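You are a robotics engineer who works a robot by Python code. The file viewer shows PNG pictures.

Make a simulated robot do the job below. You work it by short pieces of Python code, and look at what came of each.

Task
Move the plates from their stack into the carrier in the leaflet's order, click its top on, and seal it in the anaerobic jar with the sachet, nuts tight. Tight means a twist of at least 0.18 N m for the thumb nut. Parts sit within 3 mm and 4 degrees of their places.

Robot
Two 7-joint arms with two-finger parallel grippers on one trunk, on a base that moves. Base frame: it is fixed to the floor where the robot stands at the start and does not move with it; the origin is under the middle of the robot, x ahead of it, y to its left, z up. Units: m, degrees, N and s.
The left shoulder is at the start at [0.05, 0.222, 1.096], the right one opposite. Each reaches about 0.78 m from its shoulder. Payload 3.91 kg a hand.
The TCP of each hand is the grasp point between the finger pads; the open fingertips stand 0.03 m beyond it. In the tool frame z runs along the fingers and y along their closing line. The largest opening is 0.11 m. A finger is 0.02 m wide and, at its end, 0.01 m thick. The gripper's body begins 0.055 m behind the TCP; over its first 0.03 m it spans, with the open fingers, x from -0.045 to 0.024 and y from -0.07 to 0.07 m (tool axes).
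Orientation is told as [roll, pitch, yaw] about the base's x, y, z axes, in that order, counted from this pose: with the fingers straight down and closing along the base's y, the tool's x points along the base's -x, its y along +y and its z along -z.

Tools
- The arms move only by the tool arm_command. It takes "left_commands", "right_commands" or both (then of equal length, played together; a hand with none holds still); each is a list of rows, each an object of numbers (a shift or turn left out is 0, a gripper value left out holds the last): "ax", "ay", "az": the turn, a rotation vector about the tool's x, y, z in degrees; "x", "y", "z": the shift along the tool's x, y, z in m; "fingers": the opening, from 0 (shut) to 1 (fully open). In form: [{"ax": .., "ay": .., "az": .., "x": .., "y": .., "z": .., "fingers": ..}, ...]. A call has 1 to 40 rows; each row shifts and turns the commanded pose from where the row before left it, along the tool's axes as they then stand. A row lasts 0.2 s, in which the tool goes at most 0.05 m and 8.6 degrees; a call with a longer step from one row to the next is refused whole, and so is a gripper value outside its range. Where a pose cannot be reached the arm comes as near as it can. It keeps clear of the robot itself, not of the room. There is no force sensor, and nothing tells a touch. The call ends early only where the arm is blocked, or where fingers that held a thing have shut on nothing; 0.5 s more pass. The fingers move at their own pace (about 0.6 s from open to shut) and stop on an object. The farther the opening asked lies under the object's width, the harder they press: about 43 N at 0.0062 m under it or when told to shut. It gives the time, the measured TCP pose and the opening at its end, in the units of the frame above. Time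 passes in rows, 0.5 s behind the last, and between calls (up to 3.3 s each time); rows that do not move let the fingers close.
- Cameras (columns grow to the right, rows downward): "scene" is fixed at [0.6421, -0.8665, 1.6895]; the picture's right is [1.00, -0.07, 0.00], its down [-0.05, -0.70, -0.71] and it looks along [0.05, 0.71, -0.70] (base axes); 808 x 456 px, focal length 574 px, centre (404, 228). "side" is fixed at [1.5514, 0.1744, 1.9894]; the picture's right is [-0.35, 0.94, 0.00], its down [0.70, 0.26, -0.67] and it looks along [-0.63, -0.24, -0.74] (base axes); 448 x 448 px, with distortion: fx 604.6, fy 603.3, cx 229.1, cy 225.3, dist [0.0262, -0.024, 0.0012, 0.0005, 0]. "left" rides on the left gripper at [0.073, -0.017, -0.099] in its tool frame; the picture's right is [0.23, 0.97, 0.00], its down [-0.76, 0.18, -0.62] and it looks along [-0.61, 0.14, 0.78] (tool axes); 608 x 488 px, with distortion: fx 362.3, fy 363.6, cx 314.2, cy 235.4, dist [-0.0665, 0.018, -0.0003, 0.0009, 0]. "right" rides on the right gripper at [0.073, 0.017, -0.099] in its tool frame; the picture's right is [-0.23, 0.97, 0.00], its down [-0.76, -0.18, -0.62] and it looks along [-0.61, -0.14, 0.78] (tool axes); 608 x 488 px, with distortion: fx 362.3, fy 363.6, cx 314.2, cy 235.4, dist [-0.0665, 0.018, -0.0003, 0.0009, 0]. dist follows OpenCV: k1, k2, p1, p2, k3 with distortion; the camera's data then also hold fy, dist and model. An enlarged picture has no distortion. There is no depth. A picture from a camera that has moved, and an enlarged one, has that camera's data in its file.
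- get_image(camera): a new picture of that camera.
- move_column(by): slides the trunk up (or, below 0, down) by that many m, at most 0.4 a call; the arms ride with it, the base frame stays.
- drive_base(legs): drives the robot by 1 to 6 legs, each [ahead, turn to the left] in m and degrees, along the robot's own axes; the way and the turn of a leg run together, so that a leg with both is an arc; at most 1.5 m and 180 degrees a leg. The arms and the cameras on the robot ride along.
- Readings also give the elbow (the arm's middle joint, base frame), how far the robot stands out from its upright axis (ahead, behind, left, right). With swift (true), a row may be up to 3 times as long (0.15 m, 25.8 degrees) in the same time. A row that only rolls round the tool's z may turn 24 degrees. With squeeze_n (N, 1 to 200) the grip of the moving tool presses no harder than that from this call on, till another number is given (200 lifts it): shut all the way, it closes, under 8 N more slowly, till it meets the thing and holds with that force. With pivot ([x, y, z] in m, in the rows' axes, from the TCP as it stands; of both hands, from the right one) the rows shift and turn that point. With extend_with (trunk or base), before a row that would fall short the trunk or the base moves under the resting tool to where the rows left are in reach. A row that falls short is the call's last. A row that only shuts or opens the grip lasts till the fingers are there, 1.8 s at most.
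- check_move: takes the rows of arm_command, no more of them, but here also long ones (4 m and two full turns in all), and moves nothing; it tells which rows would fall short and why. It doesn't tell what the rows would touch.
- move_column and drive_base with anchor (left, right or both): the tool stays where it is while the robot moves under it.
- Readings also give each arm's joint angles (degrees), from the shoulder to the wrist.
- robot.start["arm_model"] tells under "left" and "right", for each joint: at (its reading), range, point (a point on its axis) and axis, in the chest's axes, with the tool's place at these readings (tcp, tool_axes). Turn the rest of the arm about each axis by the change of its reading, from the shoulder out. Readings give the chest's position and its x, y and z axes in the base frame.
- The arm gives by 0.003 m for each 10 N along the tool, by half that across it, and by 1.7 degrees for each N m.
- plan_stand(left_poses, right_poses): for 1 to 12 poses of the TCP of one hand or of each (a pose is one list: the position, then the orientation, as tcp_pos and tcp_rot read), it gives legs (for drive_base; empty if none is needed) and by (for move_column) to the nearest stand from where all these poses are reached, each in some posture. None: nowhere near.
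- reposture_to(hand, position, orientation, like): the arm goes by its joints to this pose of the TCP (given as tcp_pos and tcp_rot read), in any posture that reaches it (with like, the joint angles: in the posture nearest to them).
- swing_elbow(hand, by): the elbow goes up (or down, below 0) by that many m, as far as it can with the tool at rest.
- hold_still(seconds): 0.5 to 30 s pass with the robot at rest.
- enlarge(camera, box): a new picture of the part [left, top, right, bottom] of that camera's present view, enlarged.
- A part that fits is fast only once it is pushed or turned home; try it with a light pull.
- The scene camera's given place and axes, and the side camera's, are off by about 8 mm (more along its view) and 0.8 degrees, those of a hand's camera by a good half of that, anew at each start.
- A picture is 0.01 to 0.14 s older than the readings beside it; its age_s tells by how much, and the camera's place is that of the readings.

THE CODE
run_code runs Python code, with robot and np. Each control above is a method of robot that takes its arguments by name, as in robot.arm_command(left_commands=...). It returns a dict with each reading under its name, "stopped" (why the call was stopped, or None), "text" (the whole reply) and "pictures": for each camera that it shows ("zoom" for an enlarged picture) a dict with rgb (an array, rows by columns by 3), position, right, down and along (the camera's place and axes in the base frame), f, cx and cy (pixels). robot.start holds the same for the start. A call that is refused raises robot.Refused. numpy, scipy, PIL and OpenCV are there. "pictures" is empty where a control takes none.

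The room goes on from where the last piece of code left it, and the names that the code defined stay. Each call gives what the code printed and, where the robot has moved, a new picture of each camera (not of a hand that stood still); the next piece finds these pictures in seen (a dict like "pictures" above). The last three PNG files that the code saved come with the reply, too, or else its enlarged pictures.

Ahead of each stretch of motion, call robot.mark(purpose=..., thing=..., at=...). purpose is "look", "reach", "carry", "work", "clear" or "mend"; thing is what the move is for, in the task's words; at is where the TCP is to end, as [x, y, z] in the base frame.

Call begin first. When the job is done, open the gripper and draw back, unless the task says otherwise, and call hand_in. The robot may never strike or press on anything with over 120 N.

Request:
begin()

```text
The code runs in /workdir/runs/start0.
t: 0.0
left_tcp_pos: [0.4604, 0.0638, 1.1969]
left_tcp_rot: [0.0, -0.1, 0.1]
left_opening: 0.1101
left_joint angles: [122.8, 11.6, -85.1, 59.4, -66.2, 115.2, -125.3]
left_elbow: [0.297, 0.262, 1.2549]
right_tcp_pos: [0.3016, -0.2682, 1.156]
right_tcp_rot: [0.0, 0.0, 0.0]
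right_opening: 0.1101
right_joint angles: [-2.5, 130.8, 34.9, 112.7, -40.5, 96.6, -140.1]
right_elbow: [0.0761, -0.442, 1.3001]
trunk travel left (down, up): [-0.338, 0.145]
robot x, y, heading: [0.0009, -0.0022, 0.0]
stands out: [0.509, 0.293, 0.328, 0.515]
chest position: [0.0003, -0.0002, 1.096]
chest axes: [[1.0, 0.0, 0.0], [0.0, 1.0, 0.0], [0.0, 0.0, 1.0]]
at 0 s; pictures: scene, right, left, side
```

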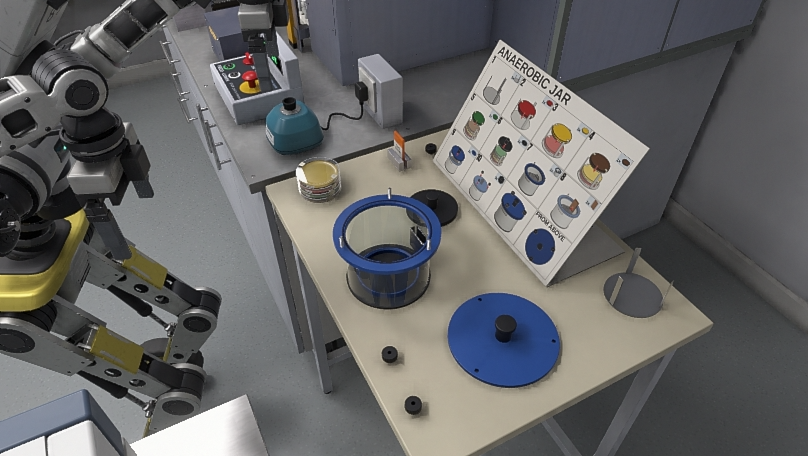

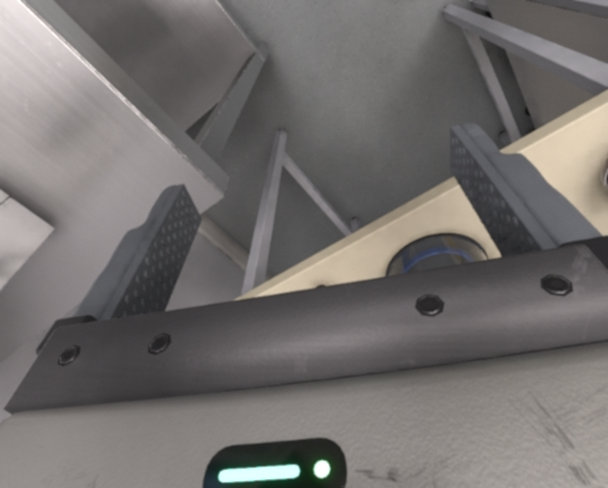

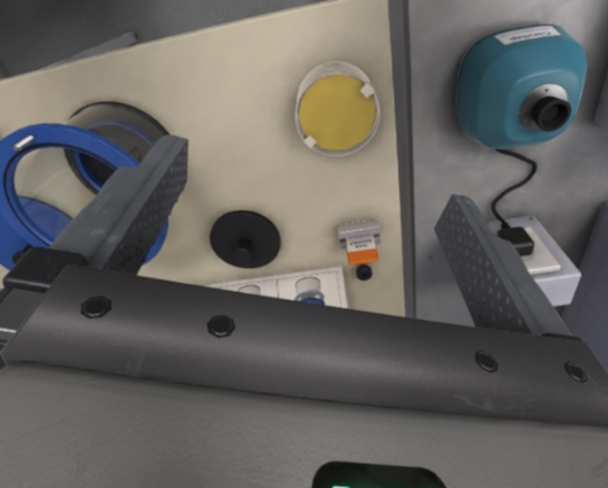

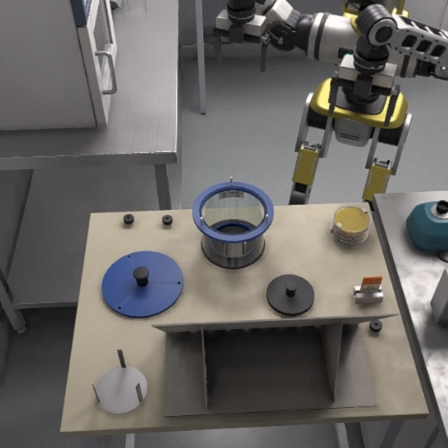

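```python
from PIL import Image
import cv2
print(robot.start.keys())
print(robot.start['arm_model'])
r=robot.enlarge(camera='scene',box=[430,30,660,290])
p=r['pictures']['zoom']
print(p['rgb'].shape,{k:v for k,v in p.items() if k!='rgb'})
print(r['text'])
```

```text
dict_keys(['stopped', 'text', 't', 'left_tcp_pos', 'left_tcp_rot', 'left_opening', 'left_joint angles', 'left_elbow', 'right_tcp_pos', 'right_tcp_rot', 'right_opening', 'right_joint angles', 'right_elbow', 'trunk travel left (down, up)', 'robot x, y, heading', 'stands out', 'chest position', 'chest axes', 'pictures', 'arm_model'])
{'left': {'at': [122.83, 11.57, -85.11, 59.39, -66.16, 115.16, -125.29], 'range': [[-66.0, 170.0], [-23.0, 147.0], [-147.0, 147.0], [2.0, 144.0], [-164.0, 164.0], [-115.0, 115.0], [-172.0, 172.0]], 'point': [[0.05, 0.1578, 0.0], [0.05, 0.2222, 0.0], [0.1235, 0.2402, 0.0474], [0.2974, 0.2624, 0.1617], [0.3586, 0.2078, 0.2082], [0.4612, 0.0633, 0.2915], [0.4612, 0.0633, 0.2365]], 'axis': [[0.0, -1.0, 0.0], [-0.5422, 0.0, 0.8403], [-0.8232, -0.2006, -0.5312], [0.5546, -0.0835, -0.8279], [-0.5239, 0.738, -0.4253], [0.8155, 0.5788, -0.0003], [0.0001, 0.0003, 1.0]], 'slides': [False, False, False, False, False, False, False], 'tcp': [0.4612, 0.0632, 0.1015], 'tool_axes': [[-1.0, -0.0013, 0.0001], [-0.0013, 1.0, -0.0003], [-0.0001, -0.0003, -1.0]]}, 'right': {'at': [-2.53, 130.78, 34.93, 112.69, -40.51, 96.57, -140.11], 'range': [[-66.0, 170.0], [-23.0, 147.0], [-147.0, 147.0], [2.0, 144.0], [-164.0, 164.0], [-115.0, 115.0], [-172.0, 172.0]], 'point': [[0.05, -0.1578, 0.0], [0.05, -0.2222, 0.0], [0.0526, -0.2898, 0.0583], [0.0753, -0.4401, 0.2021], [0.1526, -0.3925, 0.2278], [0.3019, -0.2677, 0.2502], [0.3019, -0.2677, 0.1952]], 'axis': [[0.0, -1.0, 0.0], [-0.999, 0.0, 0.0442], [0.0288,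 -0.7572, 0.6525], [-0.5446, 0.5355, 0.6455], [0.7622, 0.6371, 0.1145], [-0.6414, 0.7672, 0.0003], [-0.0002, 0.0002, -1.0]], 'slides': [False, False, False, False, False, False, False], 'tcp': [0.3018, -0.2677, 0.0602], 'tool_axes': [[-1.0, -0.0001, 0.0002], [-0.0001, 1.0, 0.0002], [-0.0002, 0.0002, -1.0]]}}
(456, 808, 3) {'position': array([ 0.6421, -0.8665,  1.6895]), 'right': array([ 0.9976, -0.0693,  0.    ]), 'down': array([-0.0485, -0.6982, -0.7143]), 'along': array([ 0.0495,  0.7125, -0.6999]), 'f': 1006.3, 'cx': 156.7, 'cy': 347.3, 'age_s': 0.108}
1.75 times; it has an f, cx and cy of its own
at 0 s; pictures: 002_zoom.png
```

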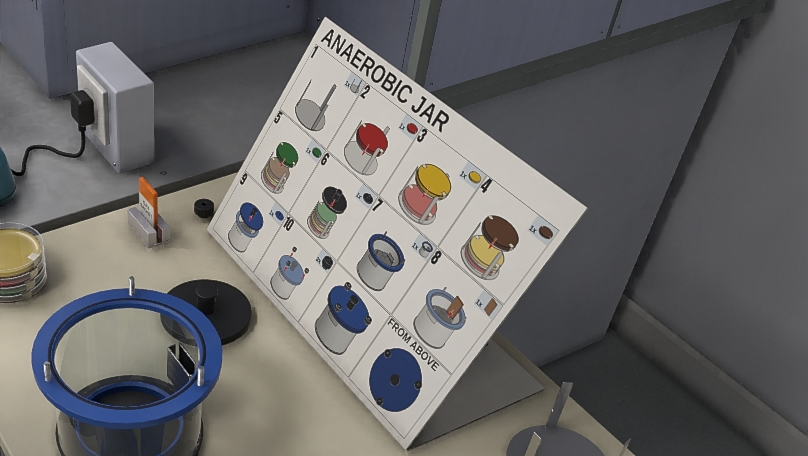

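```python
def zoom(cam,box):
    r=robot.enlarge(camera=cam,box=list(box))
    return r['pictures']['zoom']
def save(p,name):
    a=p['rgb'] if isinstance(p,dict) else p
    Image.fromarray(np.ascontiguousarray(a).astype(np.uint8)).save(name)
S0=robot.start['pictures']
print({c:{k:v for k,v in S0[c].items() if k!='rgb'} for c in S0})
def mosaic(cam,box,scale=6):
    P=S0[cam]; H,W=P['rgb'].shape[:2]
    w=W/scale;h=H/scale
    x0,y0,x1,y1=box
    out=np.zeros((int((y1-y0)*scale),int((x1-x0)*scale),3),np.uint8)
    f=P['f']*scale
    cx=(P['cx']-x0)*scale; cy=(P['cy']-y0)*scale
    for y in np.arange(y0,y1,h-4):
        for x in np.arange(x0,x1,w-4):
            xx=min(x,W-w); yy=min(y,H-h)
            z=zoom(cam,[xx,yy,xx+w,yy+h])
            s=f/z['f']
            M=np.array([[s,0,cx-s*z['cx']],[0,s,cy-s*z['cy']]])
            im=cv2.warpAffine(z['rgb'],M,(out.shape[1],out.shape[0]))
            m=cv2.warpAffine(np.full(z['rgb'].shape[:2],255,np.uint8),M,(out.shape[1],out.shape[0]))
            out[m==255]=im[m==255]
    q={k:v for k,v in z.items()}
    q.update(rgb=out,f=f,cx=cx,cy=cy)
    return q
L=mosaic('scene',[430,30,660,290])
src=np.float32([[500,40],[648,149],[546,285],[433,160]]);src=(src-[430,30])*6
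Hm=cv2.getPerspectiveTransform(np.float32(src),np.float32([[0,0],[1500,0],[1500,1200],[0,1200]]))
save(cv2.warpPerspective(L['rgb'],Hm,(1500,1200),flags=cv2.INTER_CUBIC),'leaf.png')
```

```text
{'scene': {'position': array([ 0.6421, -0.8665,  1.6895]), 'right': array([ 0.9976, -0.0693,  0.    ]), 'down': array([-0.0485, -0.6982, -0.7143]), 'along': array([ 0.0495,  0.7125, -0.6999]), 'f': 573.8, 'cx': 404.0, 'cy': 228.0, 'age_s': 0.108}, 'right': {'position': array([ 0.2311, -0.2519,  1.2536]), 'right': array([2.271e-01, 9.739e-01, 3.000e-04]), 'down': array([ 0.7616, -0.1778,  0.6231]), 'along': array([ 0.6069, -0.1414, -0.7821]), 'f': 362.3, 'cx': 314.2, 'cy': 235.4, 'fy': 363.6, 'dist': array([-0.0665,  0.018 , -0.0003,  0.0009,  0.    ]), 'model': 'radial', 'age_s': 0.11}, 'left': {'position': array([0.3883, 0.0458, 1.2964]), 'right': array([-0.2285,  0.9735, -0.0011]), 'down': array([0.7618, 0.1795, 0.6225]), 'along': array([ 0.6061,  0.1414, -0.7827]), 'f': 362.3, 'cx': 314.2, 'cy': 235.4, 'fy': 363.6, 'dist': array([-0.0665,  0.018 , -0.0003,  0.0009,  0.    ]), 'model': 'radial', 'age_s': 0.127}, 'side': {'position': array([1.5514, 0.1744, 1.9894]), 'right': array([-0.3517,  0.9361,  0.    ]), 'down': array([ 0.6963,  0.2616, -0.6684]), 'along': array([-0.6257, -0.2351, -0.7438]), 'f': 604.6, 'cx': 229.1, 'cy': 225.3, 'fy': 603.3, 'dist': array([ 0.0262, -0.024 ,  0.0012,  0.0005,  0.    ]), 'model': 'radial', 'age_s': 0.137}}
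at 0 s; pictures: leaf.png
```

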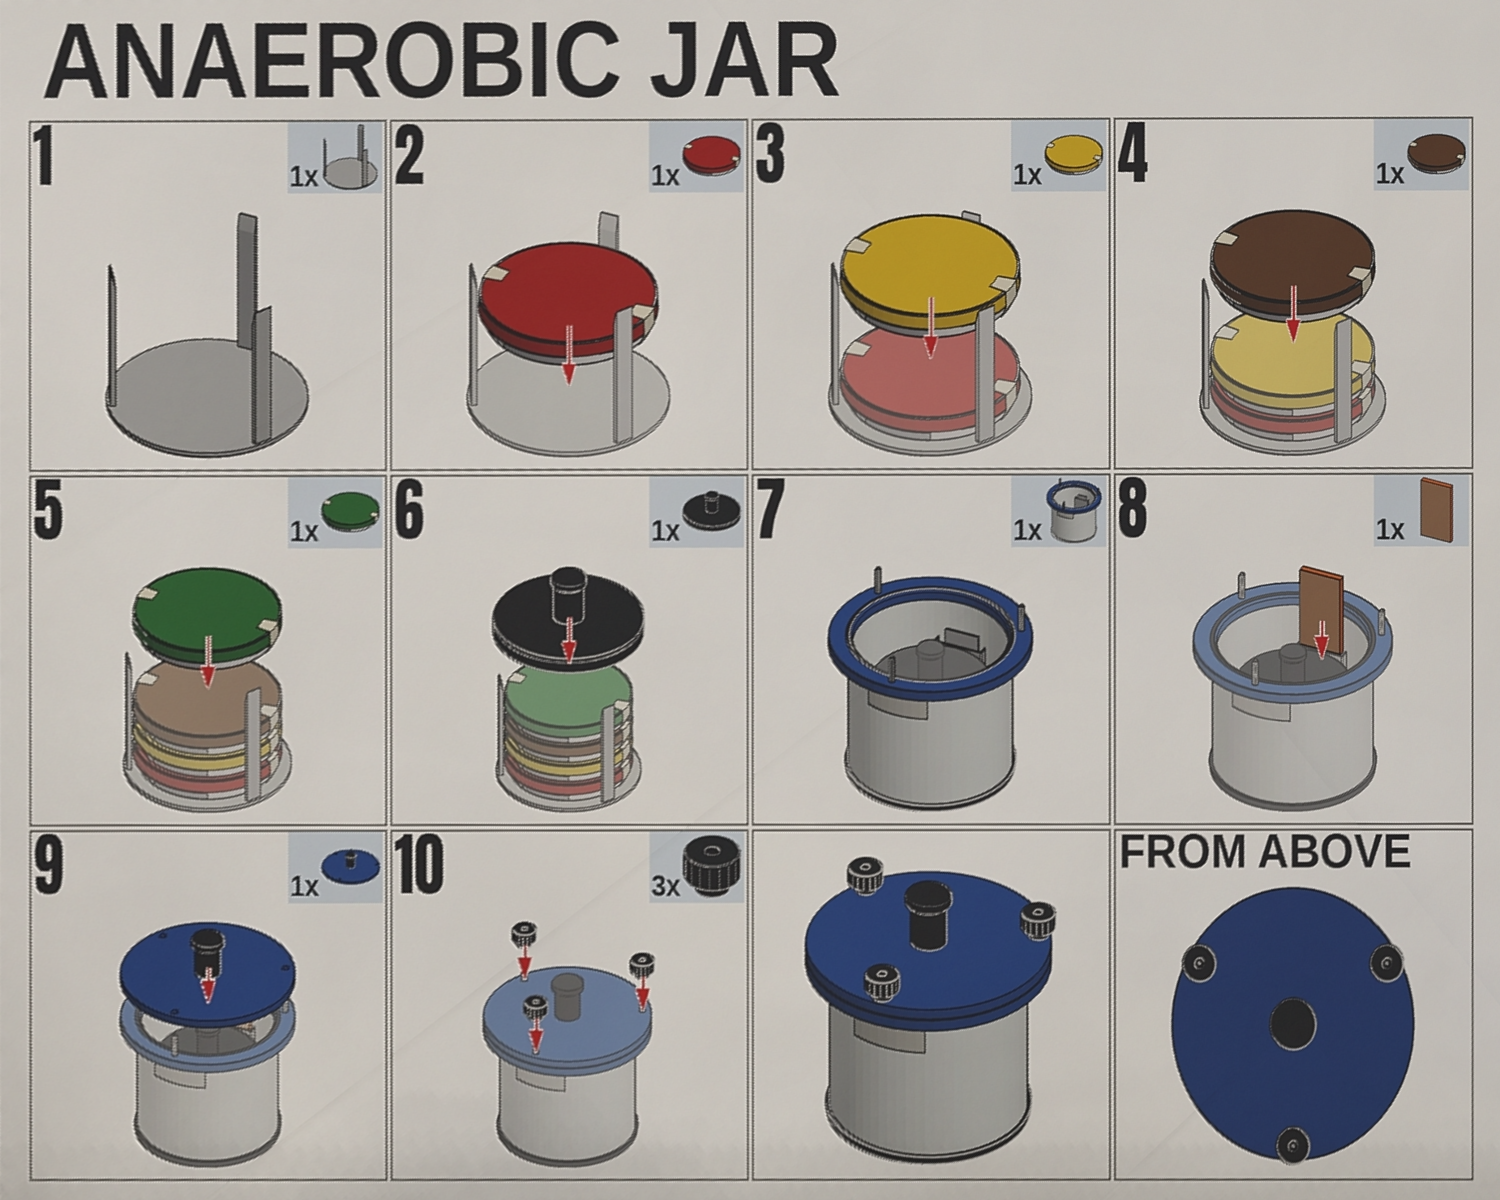

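```python
z=zoom('scene',[275,150,365,210]);save(z,'a.png')
z=zoom('side',[315,190,390,265]);save(z,'b.png')
z=zoom('left',[270,50,405,170]);save(z,'c.png')
```

```text
at 0 s; pictures: a.png, b.png, c.png
```

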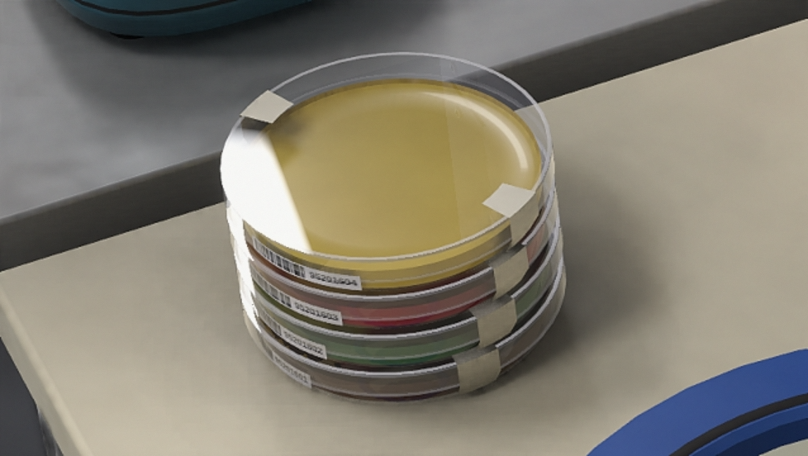

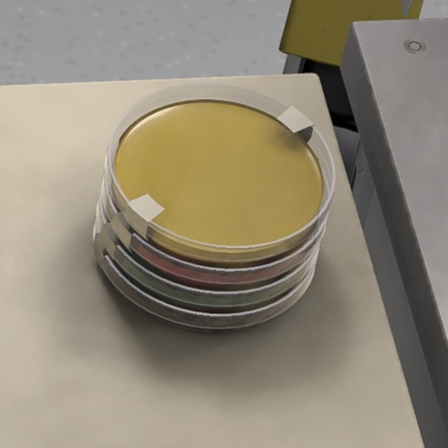

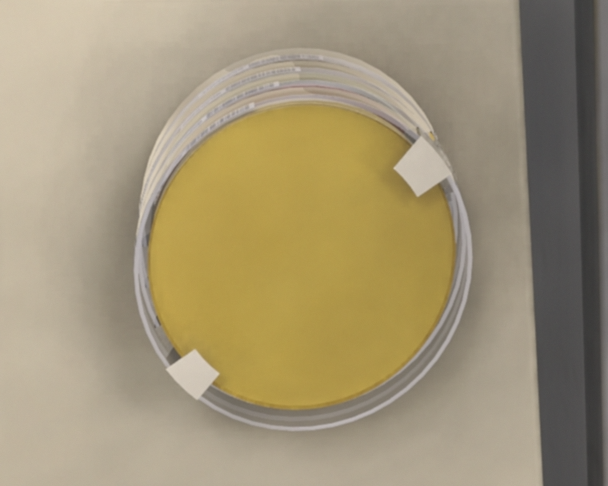

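```python
z=zoom('scene',[570,240,712,320]);save(z,'a.png')
z=zoom('side',[83,342,158,417]);save(z,'b.png')
J=mosaic('scene',[320,120,470,320]);save(J,'c.png')
```

```text
at 0 s; pictures: a.png, b.png, c.png
```

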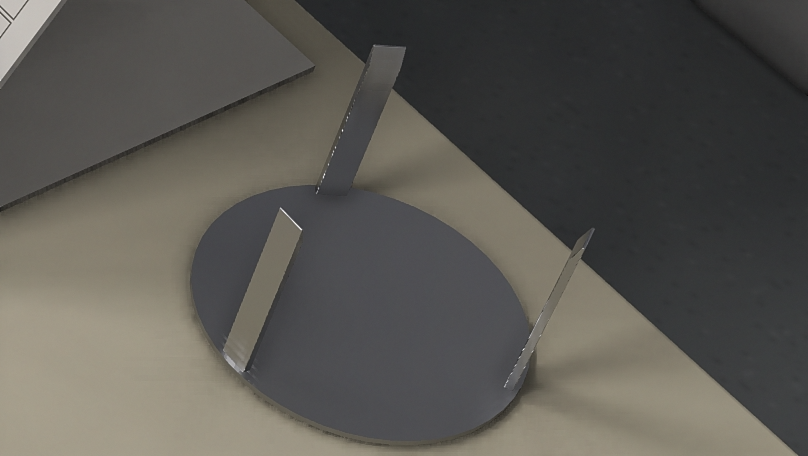

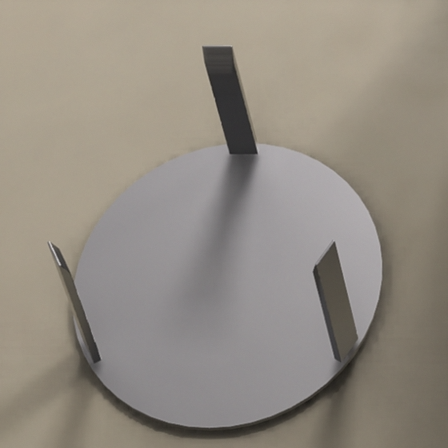

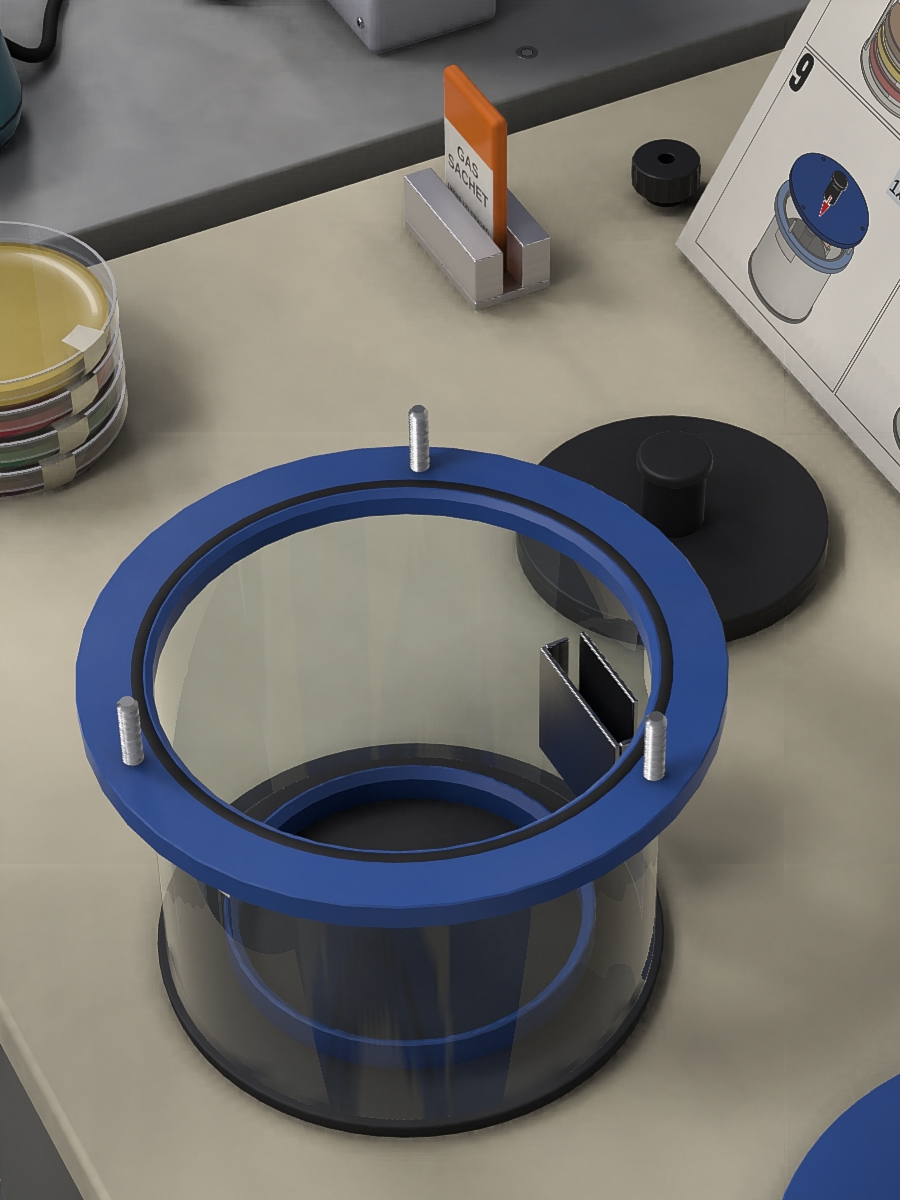

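```python
SD=mosaic('side',[180,165,400,345]);save(SD,'a.png')
SD2=mosaic('side',[55,195,200,440]);save(SD2,'b.png')
LH=mosaic('left',[195,190,400,300]);save(LH,'c.png')
```

```text
at 0 s; pictures: a.png, b.png, c.png
```

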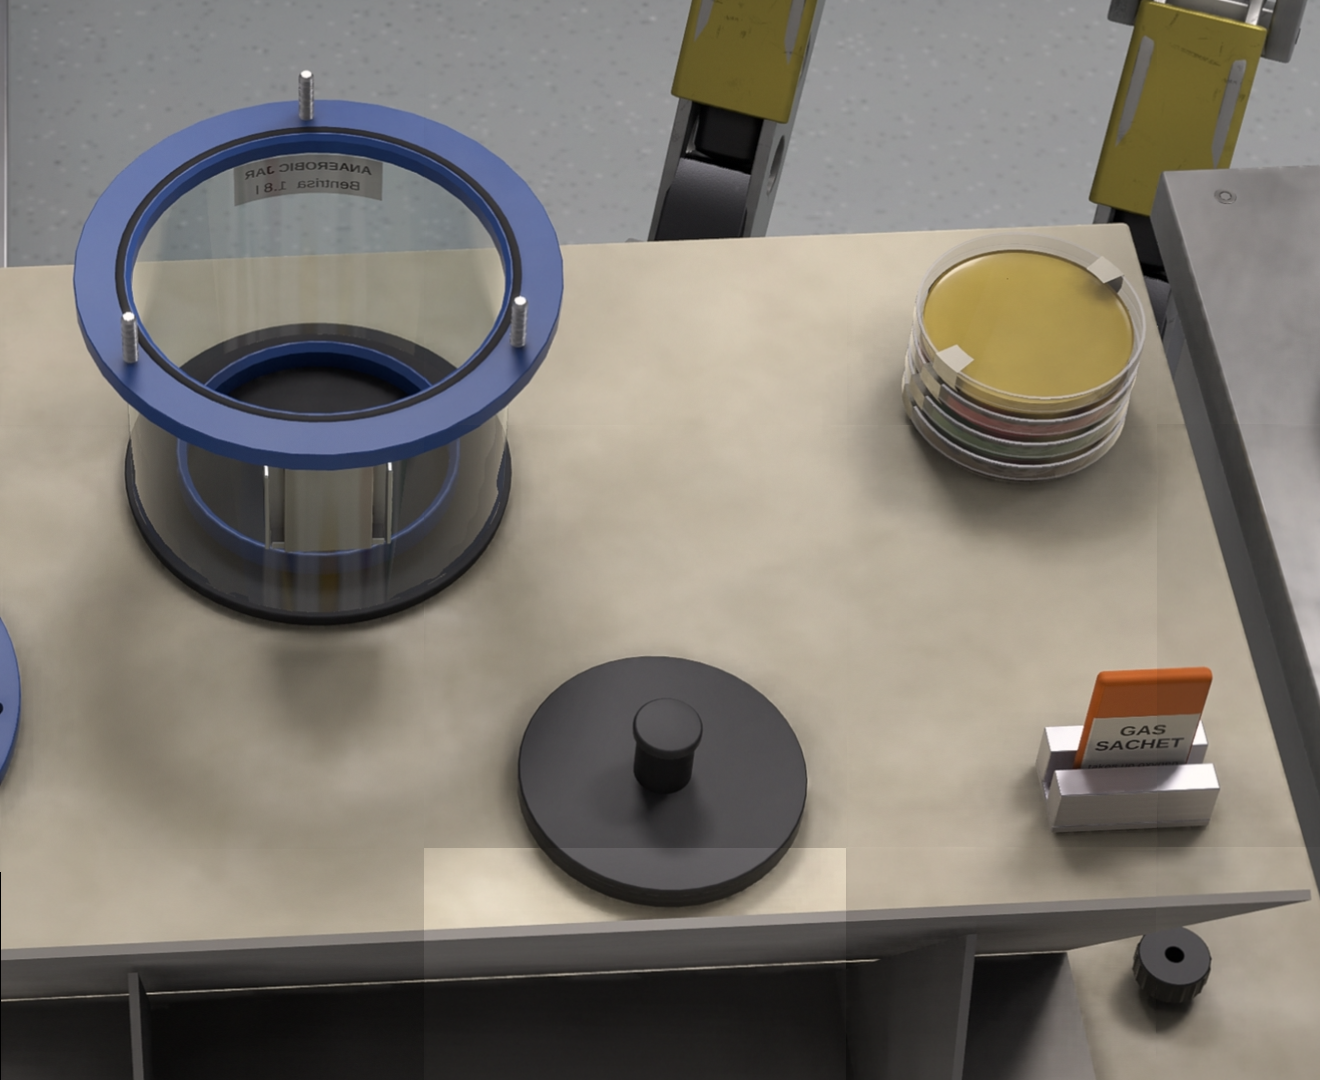

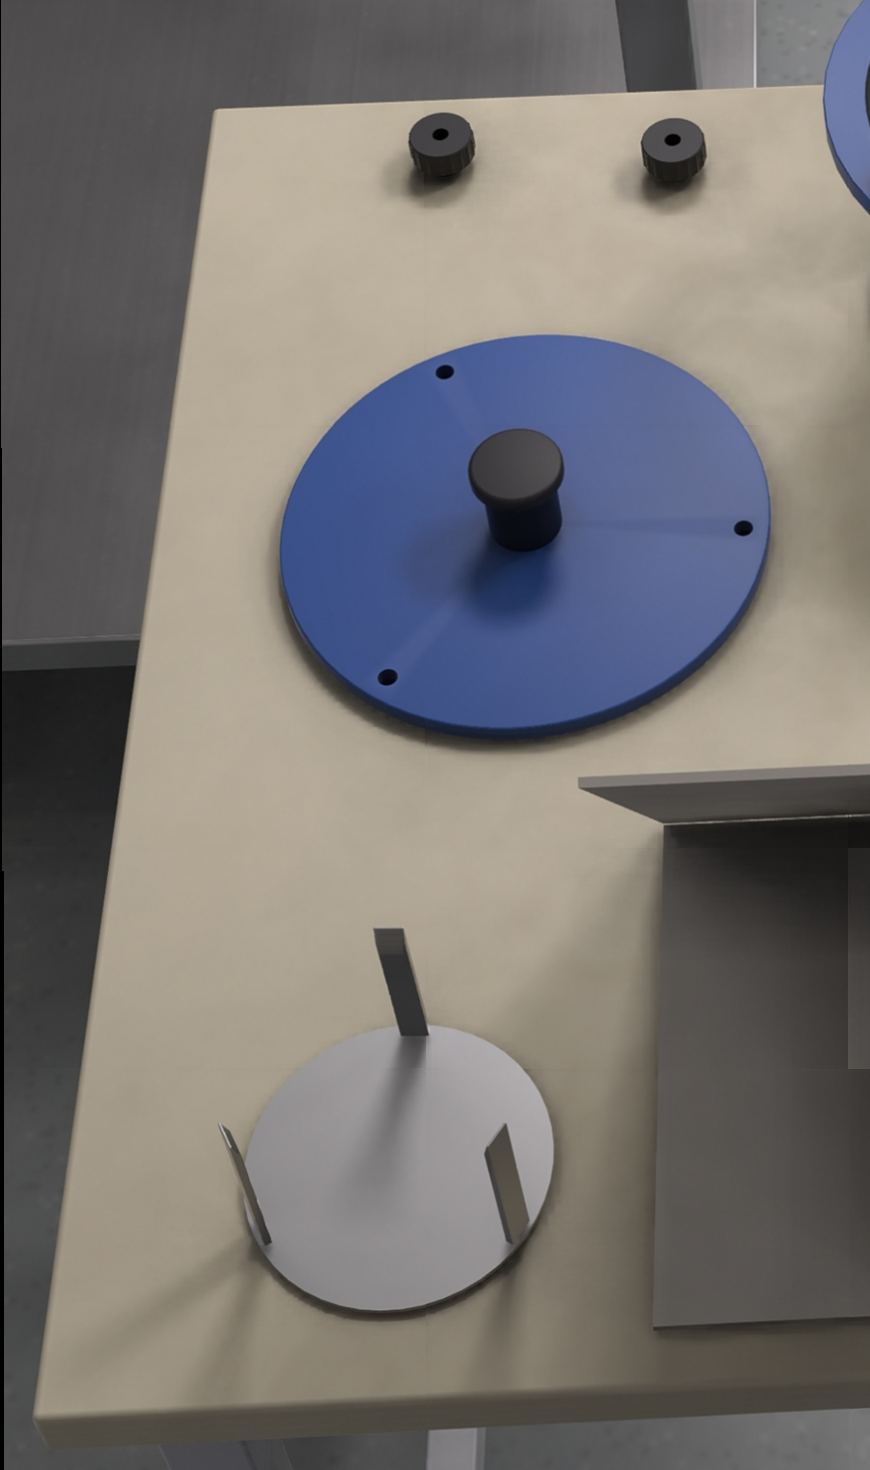

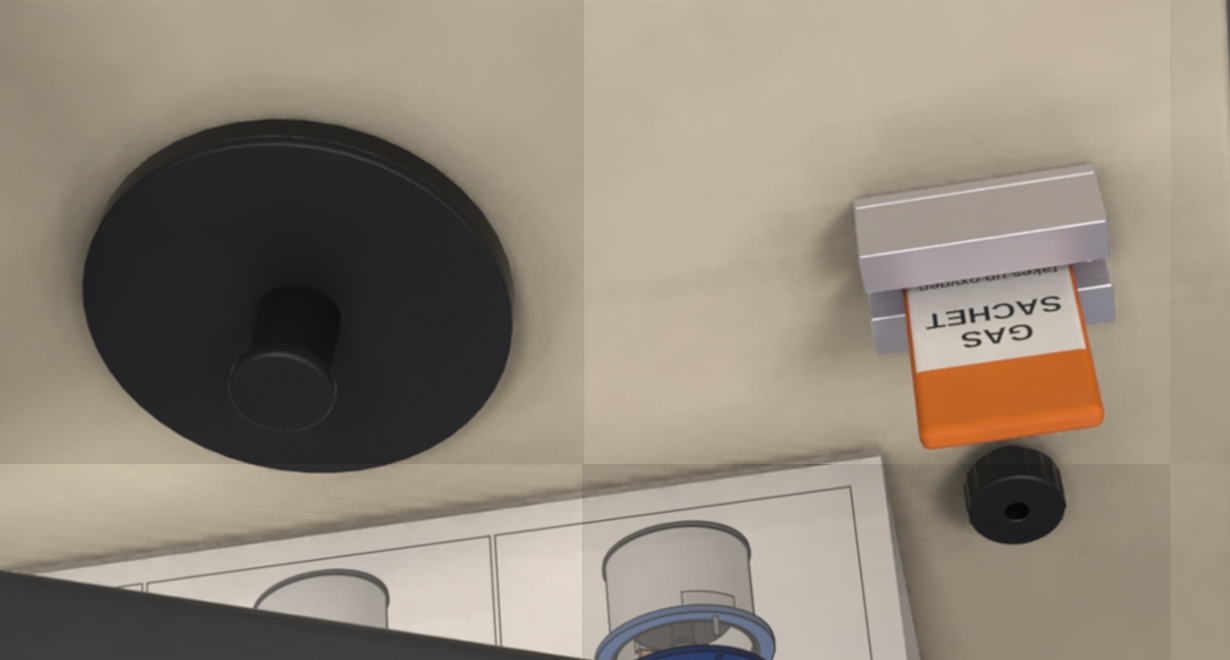

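```python
J2=mosaic('scene',[370,280,580,425]);save(J2,'a.png')
J3=mosaic('scene',[530,130,730,340]);save(J3,'b.png')
LH2=mosaic('left',[0,0,200,280]);save(LH2,'c.png')
```

```text
at 0 s; pictures: a.png, b.png, c.png
```

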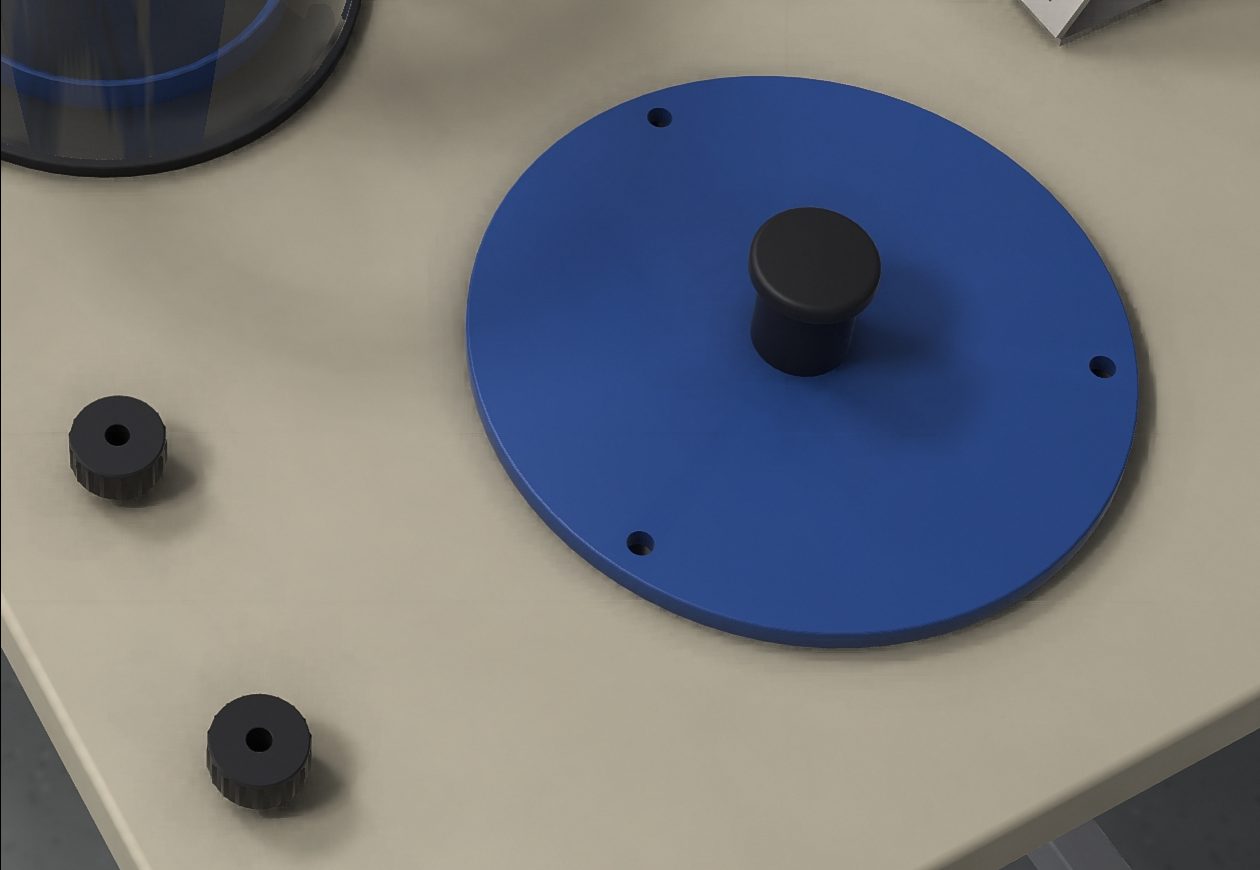

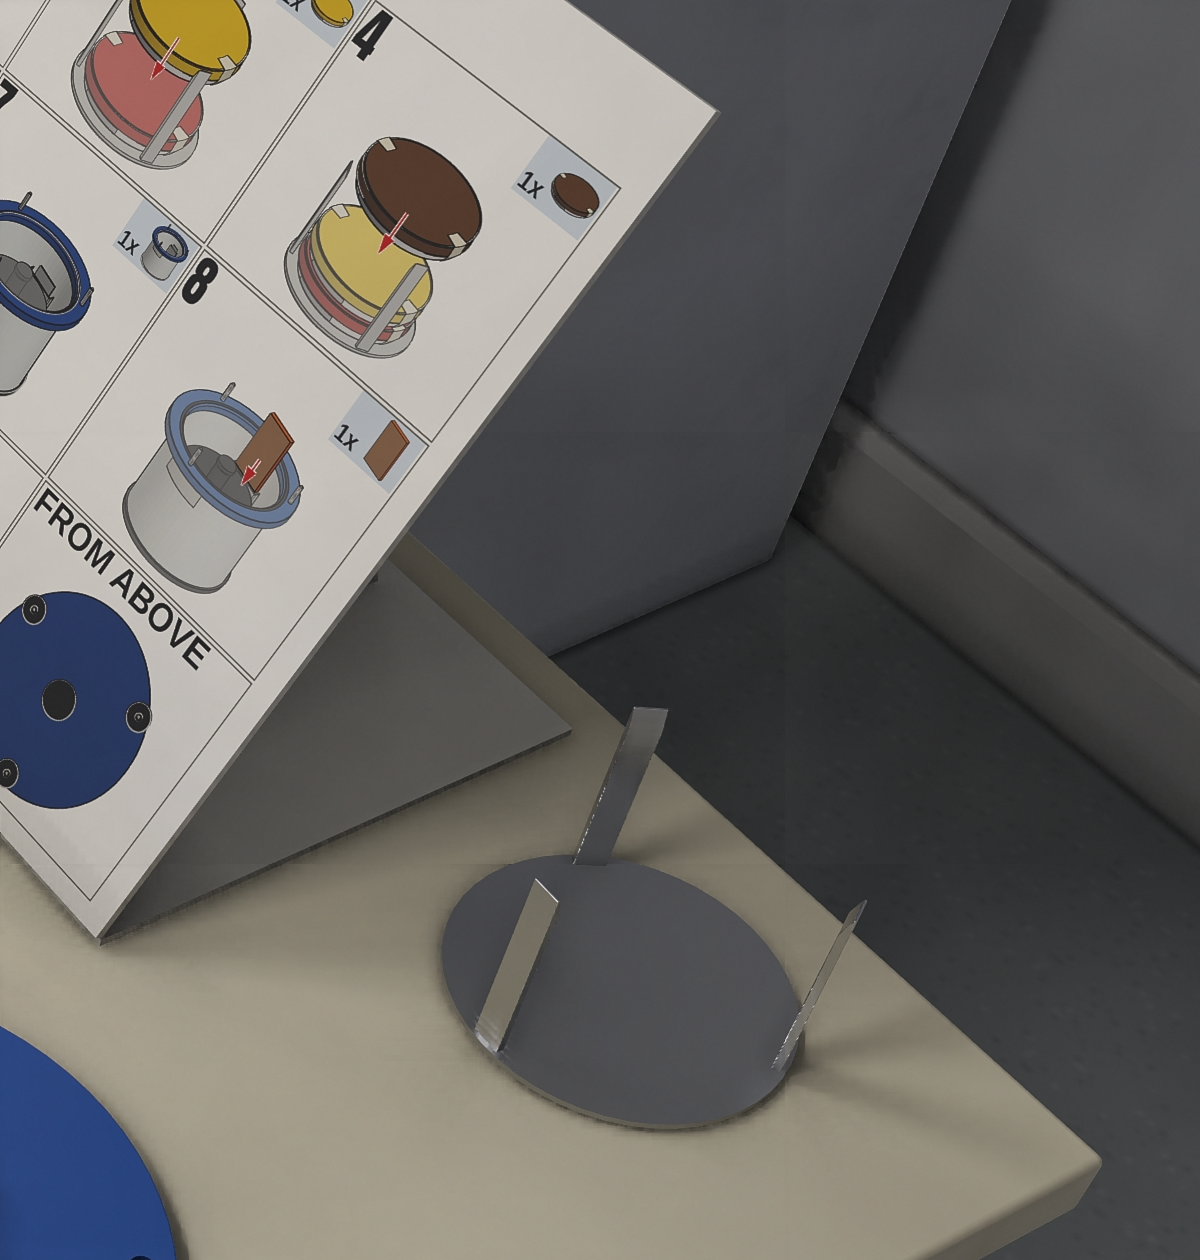

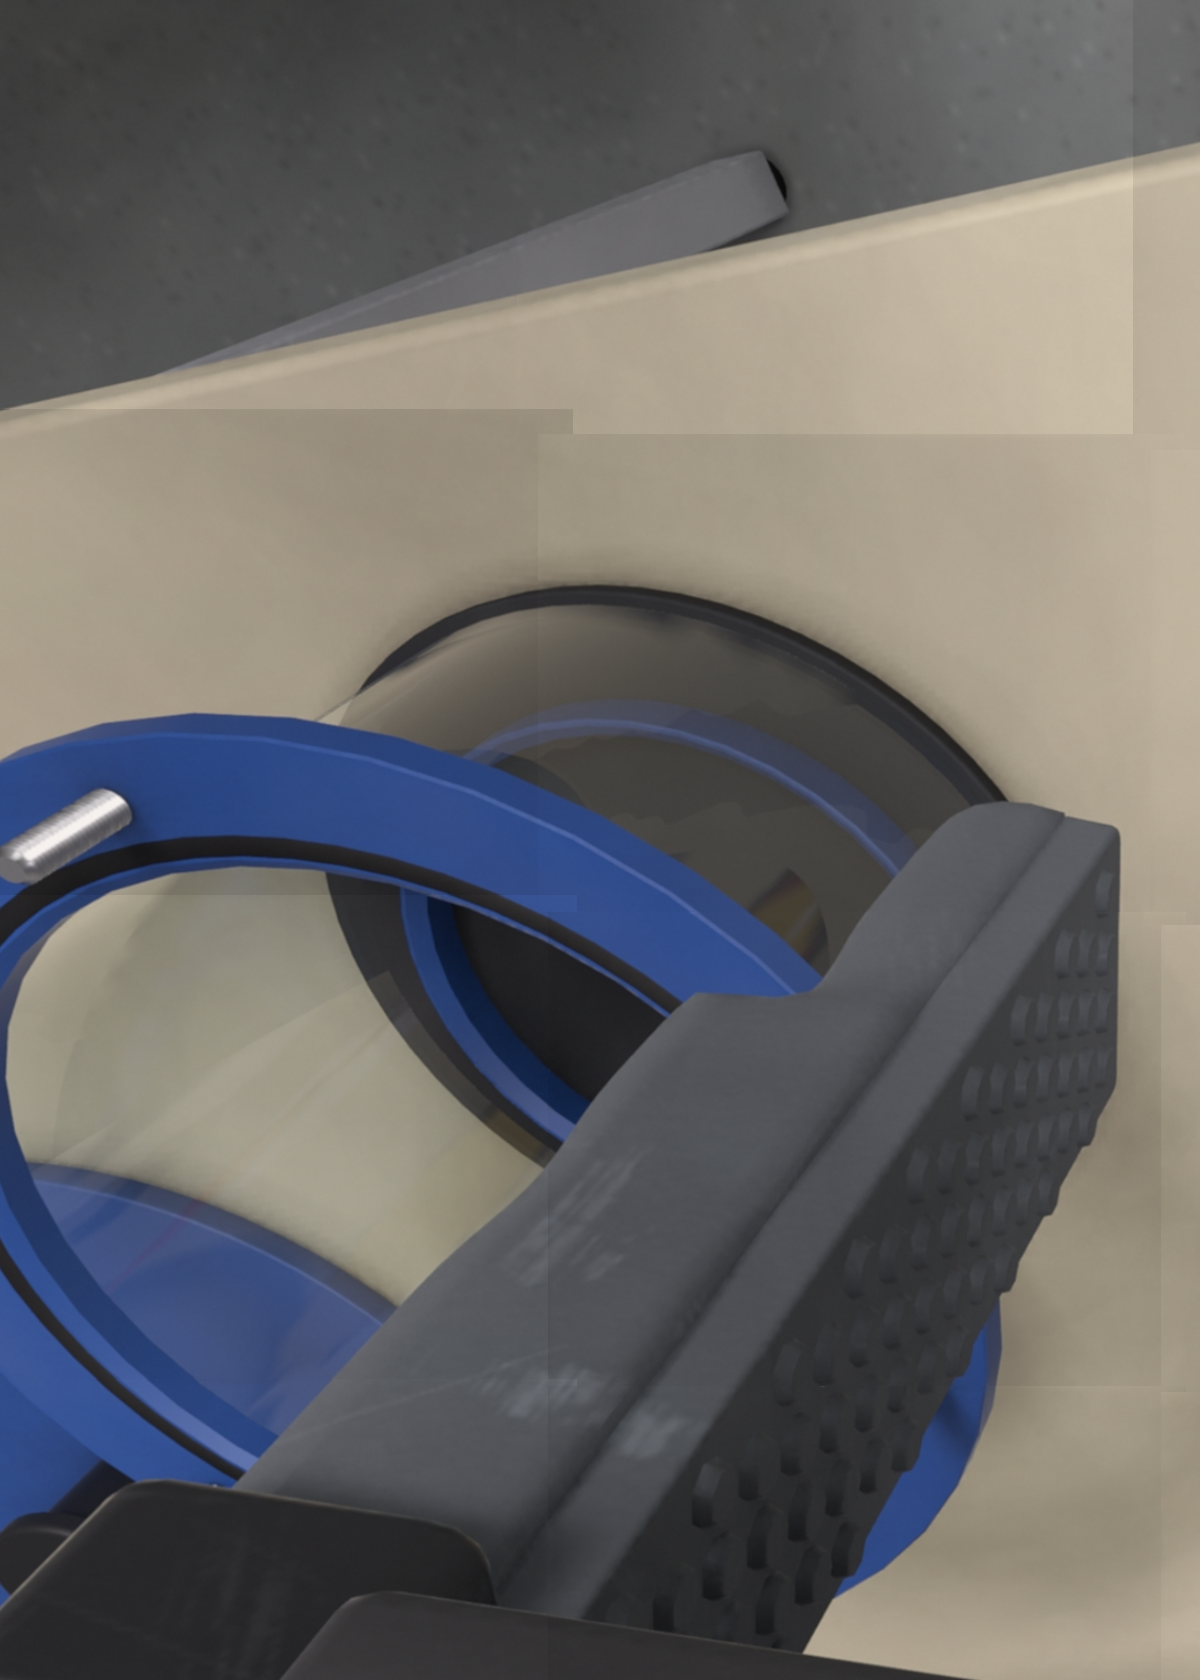

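```python
from scipy.spatial.transform import Rotation as Rot
from scipy.optimize import least_squares
np.set_printoptions(precision=4,suppress=True,linewidth=160)
def Rc(p):
    M=np.array([p['right'],p['down'],p['along']]).T
    U,_,Vt=np.linalg.svd(M);return U@Vt
def ray(p,uv):
    d=np.array([(uv[0]-p['cx'])/p['f'],(uv[1]-p['cy'])/p.get('fy',p['f']),1.0])
    if 'dist' in p:
        K=np.array([[p['f'],0,p['cx']],[0,p['fy'],p['cy']],[0,0,1]])
        d[:2]=cv2.undistortPoints(np.array([[uv]],float),K,p['dist'])[0,0]
    d=Rc(p)@d
    return np.array(p['position']),d/np.linalg.norm(d)
def proj(p,X):
    X=np.atleast_2d(X);c=(X-p['position'])@Rc(p)
    x=c[:,:2]/c[:,2:]
    if 'dist' in p:
        k1,k2,p1,p2,k3=p['dist'];r2=(x**2).sum(1);a,b=x[:,0],x[:,1]
        s=1+k1*r2+k2*r2**2+k3*r2**3
        x=np.c_[a*s+2*p1*a*b+p2*(r2+2*a*a),b*s+p1*(r2+2*b*b)+2*p2*a*b]
    return np.c_[x[:,0]*p['f']+p['cx'],x[:,1]*p.get('fy',p['f'])+p['cy']]
def tri(obs):
    A=np.zeros((3,3));b=np.zeros(3);rs=[ray(p,uv) for p,uv in obs]
    for o,d in rs:
        M=np.eye(3)-np.outer(d,d);A+=M;b+=M@o
    X=np.linalg.solve(A,b)
    return X,[round(float(np.linalg.norm(np.cross(X-o,d)))*1000,1) for o,d in rs]
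def onz(p,uv,z):
    o,d=ray(p,uv);return o+d*(z-o[2])/d[2]
for m,c in [(J,'scene'),(J2,'scene'),(J3,'scene'),(L,'scene'),(SD,'side'),(SD2,'side'),(LH,'left'),(LH2,'left')]: m['cam']=c
print({k:v for k,v in SD.items() if k!='rgb'})
OBS={
'studL_top':[(J,(418,409)),(SD,(520,300))],
'studL_b':[(J,(420,467)),(SD,(518,341))],
'studN_top':[(J,(127,703)),(SD,(306,74)),(LH2,(16,864))],
'studN_b':[(J,(133,759)),(SD,(307,115)),(LH2,(113,806))],
'studR_top':[(J,(656,718)),(SD,(128,316))],
'studR_b':[(J,(654,774)),(SD,(130,357))],
'nut3':[(J,(665,158)),(SD,(1174,954)),(LH,(1016,511))],
'topknob':[(J,(675,455)),(SD,(668,724)),(LH,(282,391))],
'sach_a':[(J,(450,68)),(SD,(1209,671)),(LH,(1100,421))],
'sach_b':[(J,(501,119)),(SD,(1101,675)),(LH,(925,443))],
'nut1':[(J2,(259,739)),(SD2,(440,134))],
'nut2':[(J2,(117,435)),(SD2,(672,139))],
'holeA':[(J2,(640,543)),(SD2,(444,372))],
'holeB':[(J2,(659,117)),(SD2,(743,528))],
'holeC':[(J2,(1102,366)),(SD2,(387,677))],
'lidknob':[(J2,(815,258)),(SD2,(516,464))],
'postN_a':[(J3,(537,879)),(SD2,(403,929))],
'postN_b':[(J3,(559,902)),(SD2,(374,929))],
'postL_a':[(J3,(635,708)),(SD2,(506,1124))],
'postL_b':[(J3,(668,709)),(SD2,(487,1153))],
'standcorner':[(J3,(571,731)),(SD2,(653,1327))],
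'leafTR':[(J3,(717,110)),(SD2,(579,778))],
'holder_a':[(J,(405,177)),(SD,(1201,721)),(LH,(1105,221))],
'holder_b':[(J,(475,261)),(SD,(1046,728)),(LH,(861,258))],
'holder_c':[(J,(550,238)),(SD,(1057,797)),(LH,(877,353))],
}
for k,o in OBS.items(): print(k,*tri(o))
```

```text
{'position': array([1.5514, 0.1744, 1.9894]), 'right': array([-0.3517,  0.9361,  0.    ]), 'down': array([ 0.6963,  0.2616, -0.6684]), 'along': array([-0.6257, -0.2351, -0.7438]), 'f': 3627.6000000000004, 'cx': 294.59999999999997, 'cy': 361.80000000000007, 'age_s': 0.137, 'cam': 'side'}
studL_top [ 0.6707 -0.0685  1.01  ] [0.9, 0.9]
studL_b [ 0.6706 -0.0685  0.9869] [1.4, 1.4]
studN_top [ 0.5809 -0.1852  1.0049] [3.0, 1.3, 2.6]
studN_b [ 0.5811 -0.1851  0.9828] [2.8, 1.2, 2.2]
studR_top [ 0.7289 -0.2017  1.0085] [2.1, 2.1]
studR_b [ 0.729  -0.2018  0.986 ] [2.2, 2.2]
nut3 [0.7768 0.2199 0.8817] [5.2, 1.1, 4.8]
topknob [0.7589 0.0237 0.9021] [4.7, 1.8, 4.0]
sach_a [0.6927 0.2056 0.9384] [4.8, 1.1, 4.4]
sach_b [0.7088 0.1696 0.9391] [5.8, 1.2, 5.4]
nut1 [ 0.6841 -0.4235  0.8785] [3.7, 3.7]
nut2 [ 0.653  -0.331   0.8796] [2.9, 2.9]
holeA [ 0.7922 -0.3683  0.8704] [4.0, 4.0]
holeB [ 0.8214 -0.2254  0.8724] [3.2, 3.2]
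holeC [ 0.9307 -0.3218  0.8724] [4.5, 4.5]
lidknob [ 0.848  -0.3049  0.9079] [4.0, 4.0]
postN_a [ 1.0541 -0.2423  0.9376] [4.9, 4.9]
postN_b [ 1.0575 -0.2513  0.9376] [4.9, 4.9]
postL_a [ 1.1057 -0.1791  0.9388] [4.9, 4.9]
postL_b [ 1.1161 -0.1802  0.9383] [4.4, 4.4]
standcorner [ 1.124  -0.1256  0.8704] [4.6, 4.6]
leafTR [ 1.0872 -0.1409  1.1331] [3.8, 3.8]
holder_a [0.6747 0.2084 0.8867] [4.9, 0.7, 4.6]
holder_b [0.6985 0.1547 0.8868] [4.7, 0.8, 4.4]
holder_c [0.7274 0.1663 0.8865] [5.1, 1.3, 4.7]
at 0 s; pictures: none, as the robot has not moved
```

```python
G1=mosaic('scene',[0,0,310,240],4);save(G1,'a.png')
G2=mosaic('side',[200,0,440,130],6);save(G2,'b.png')
G3=mosaic('scene',[0,190,420,456],3);save(G3,'c.png')
```

```text
at 0 s; pictures: a.png, b.png, c.png
```

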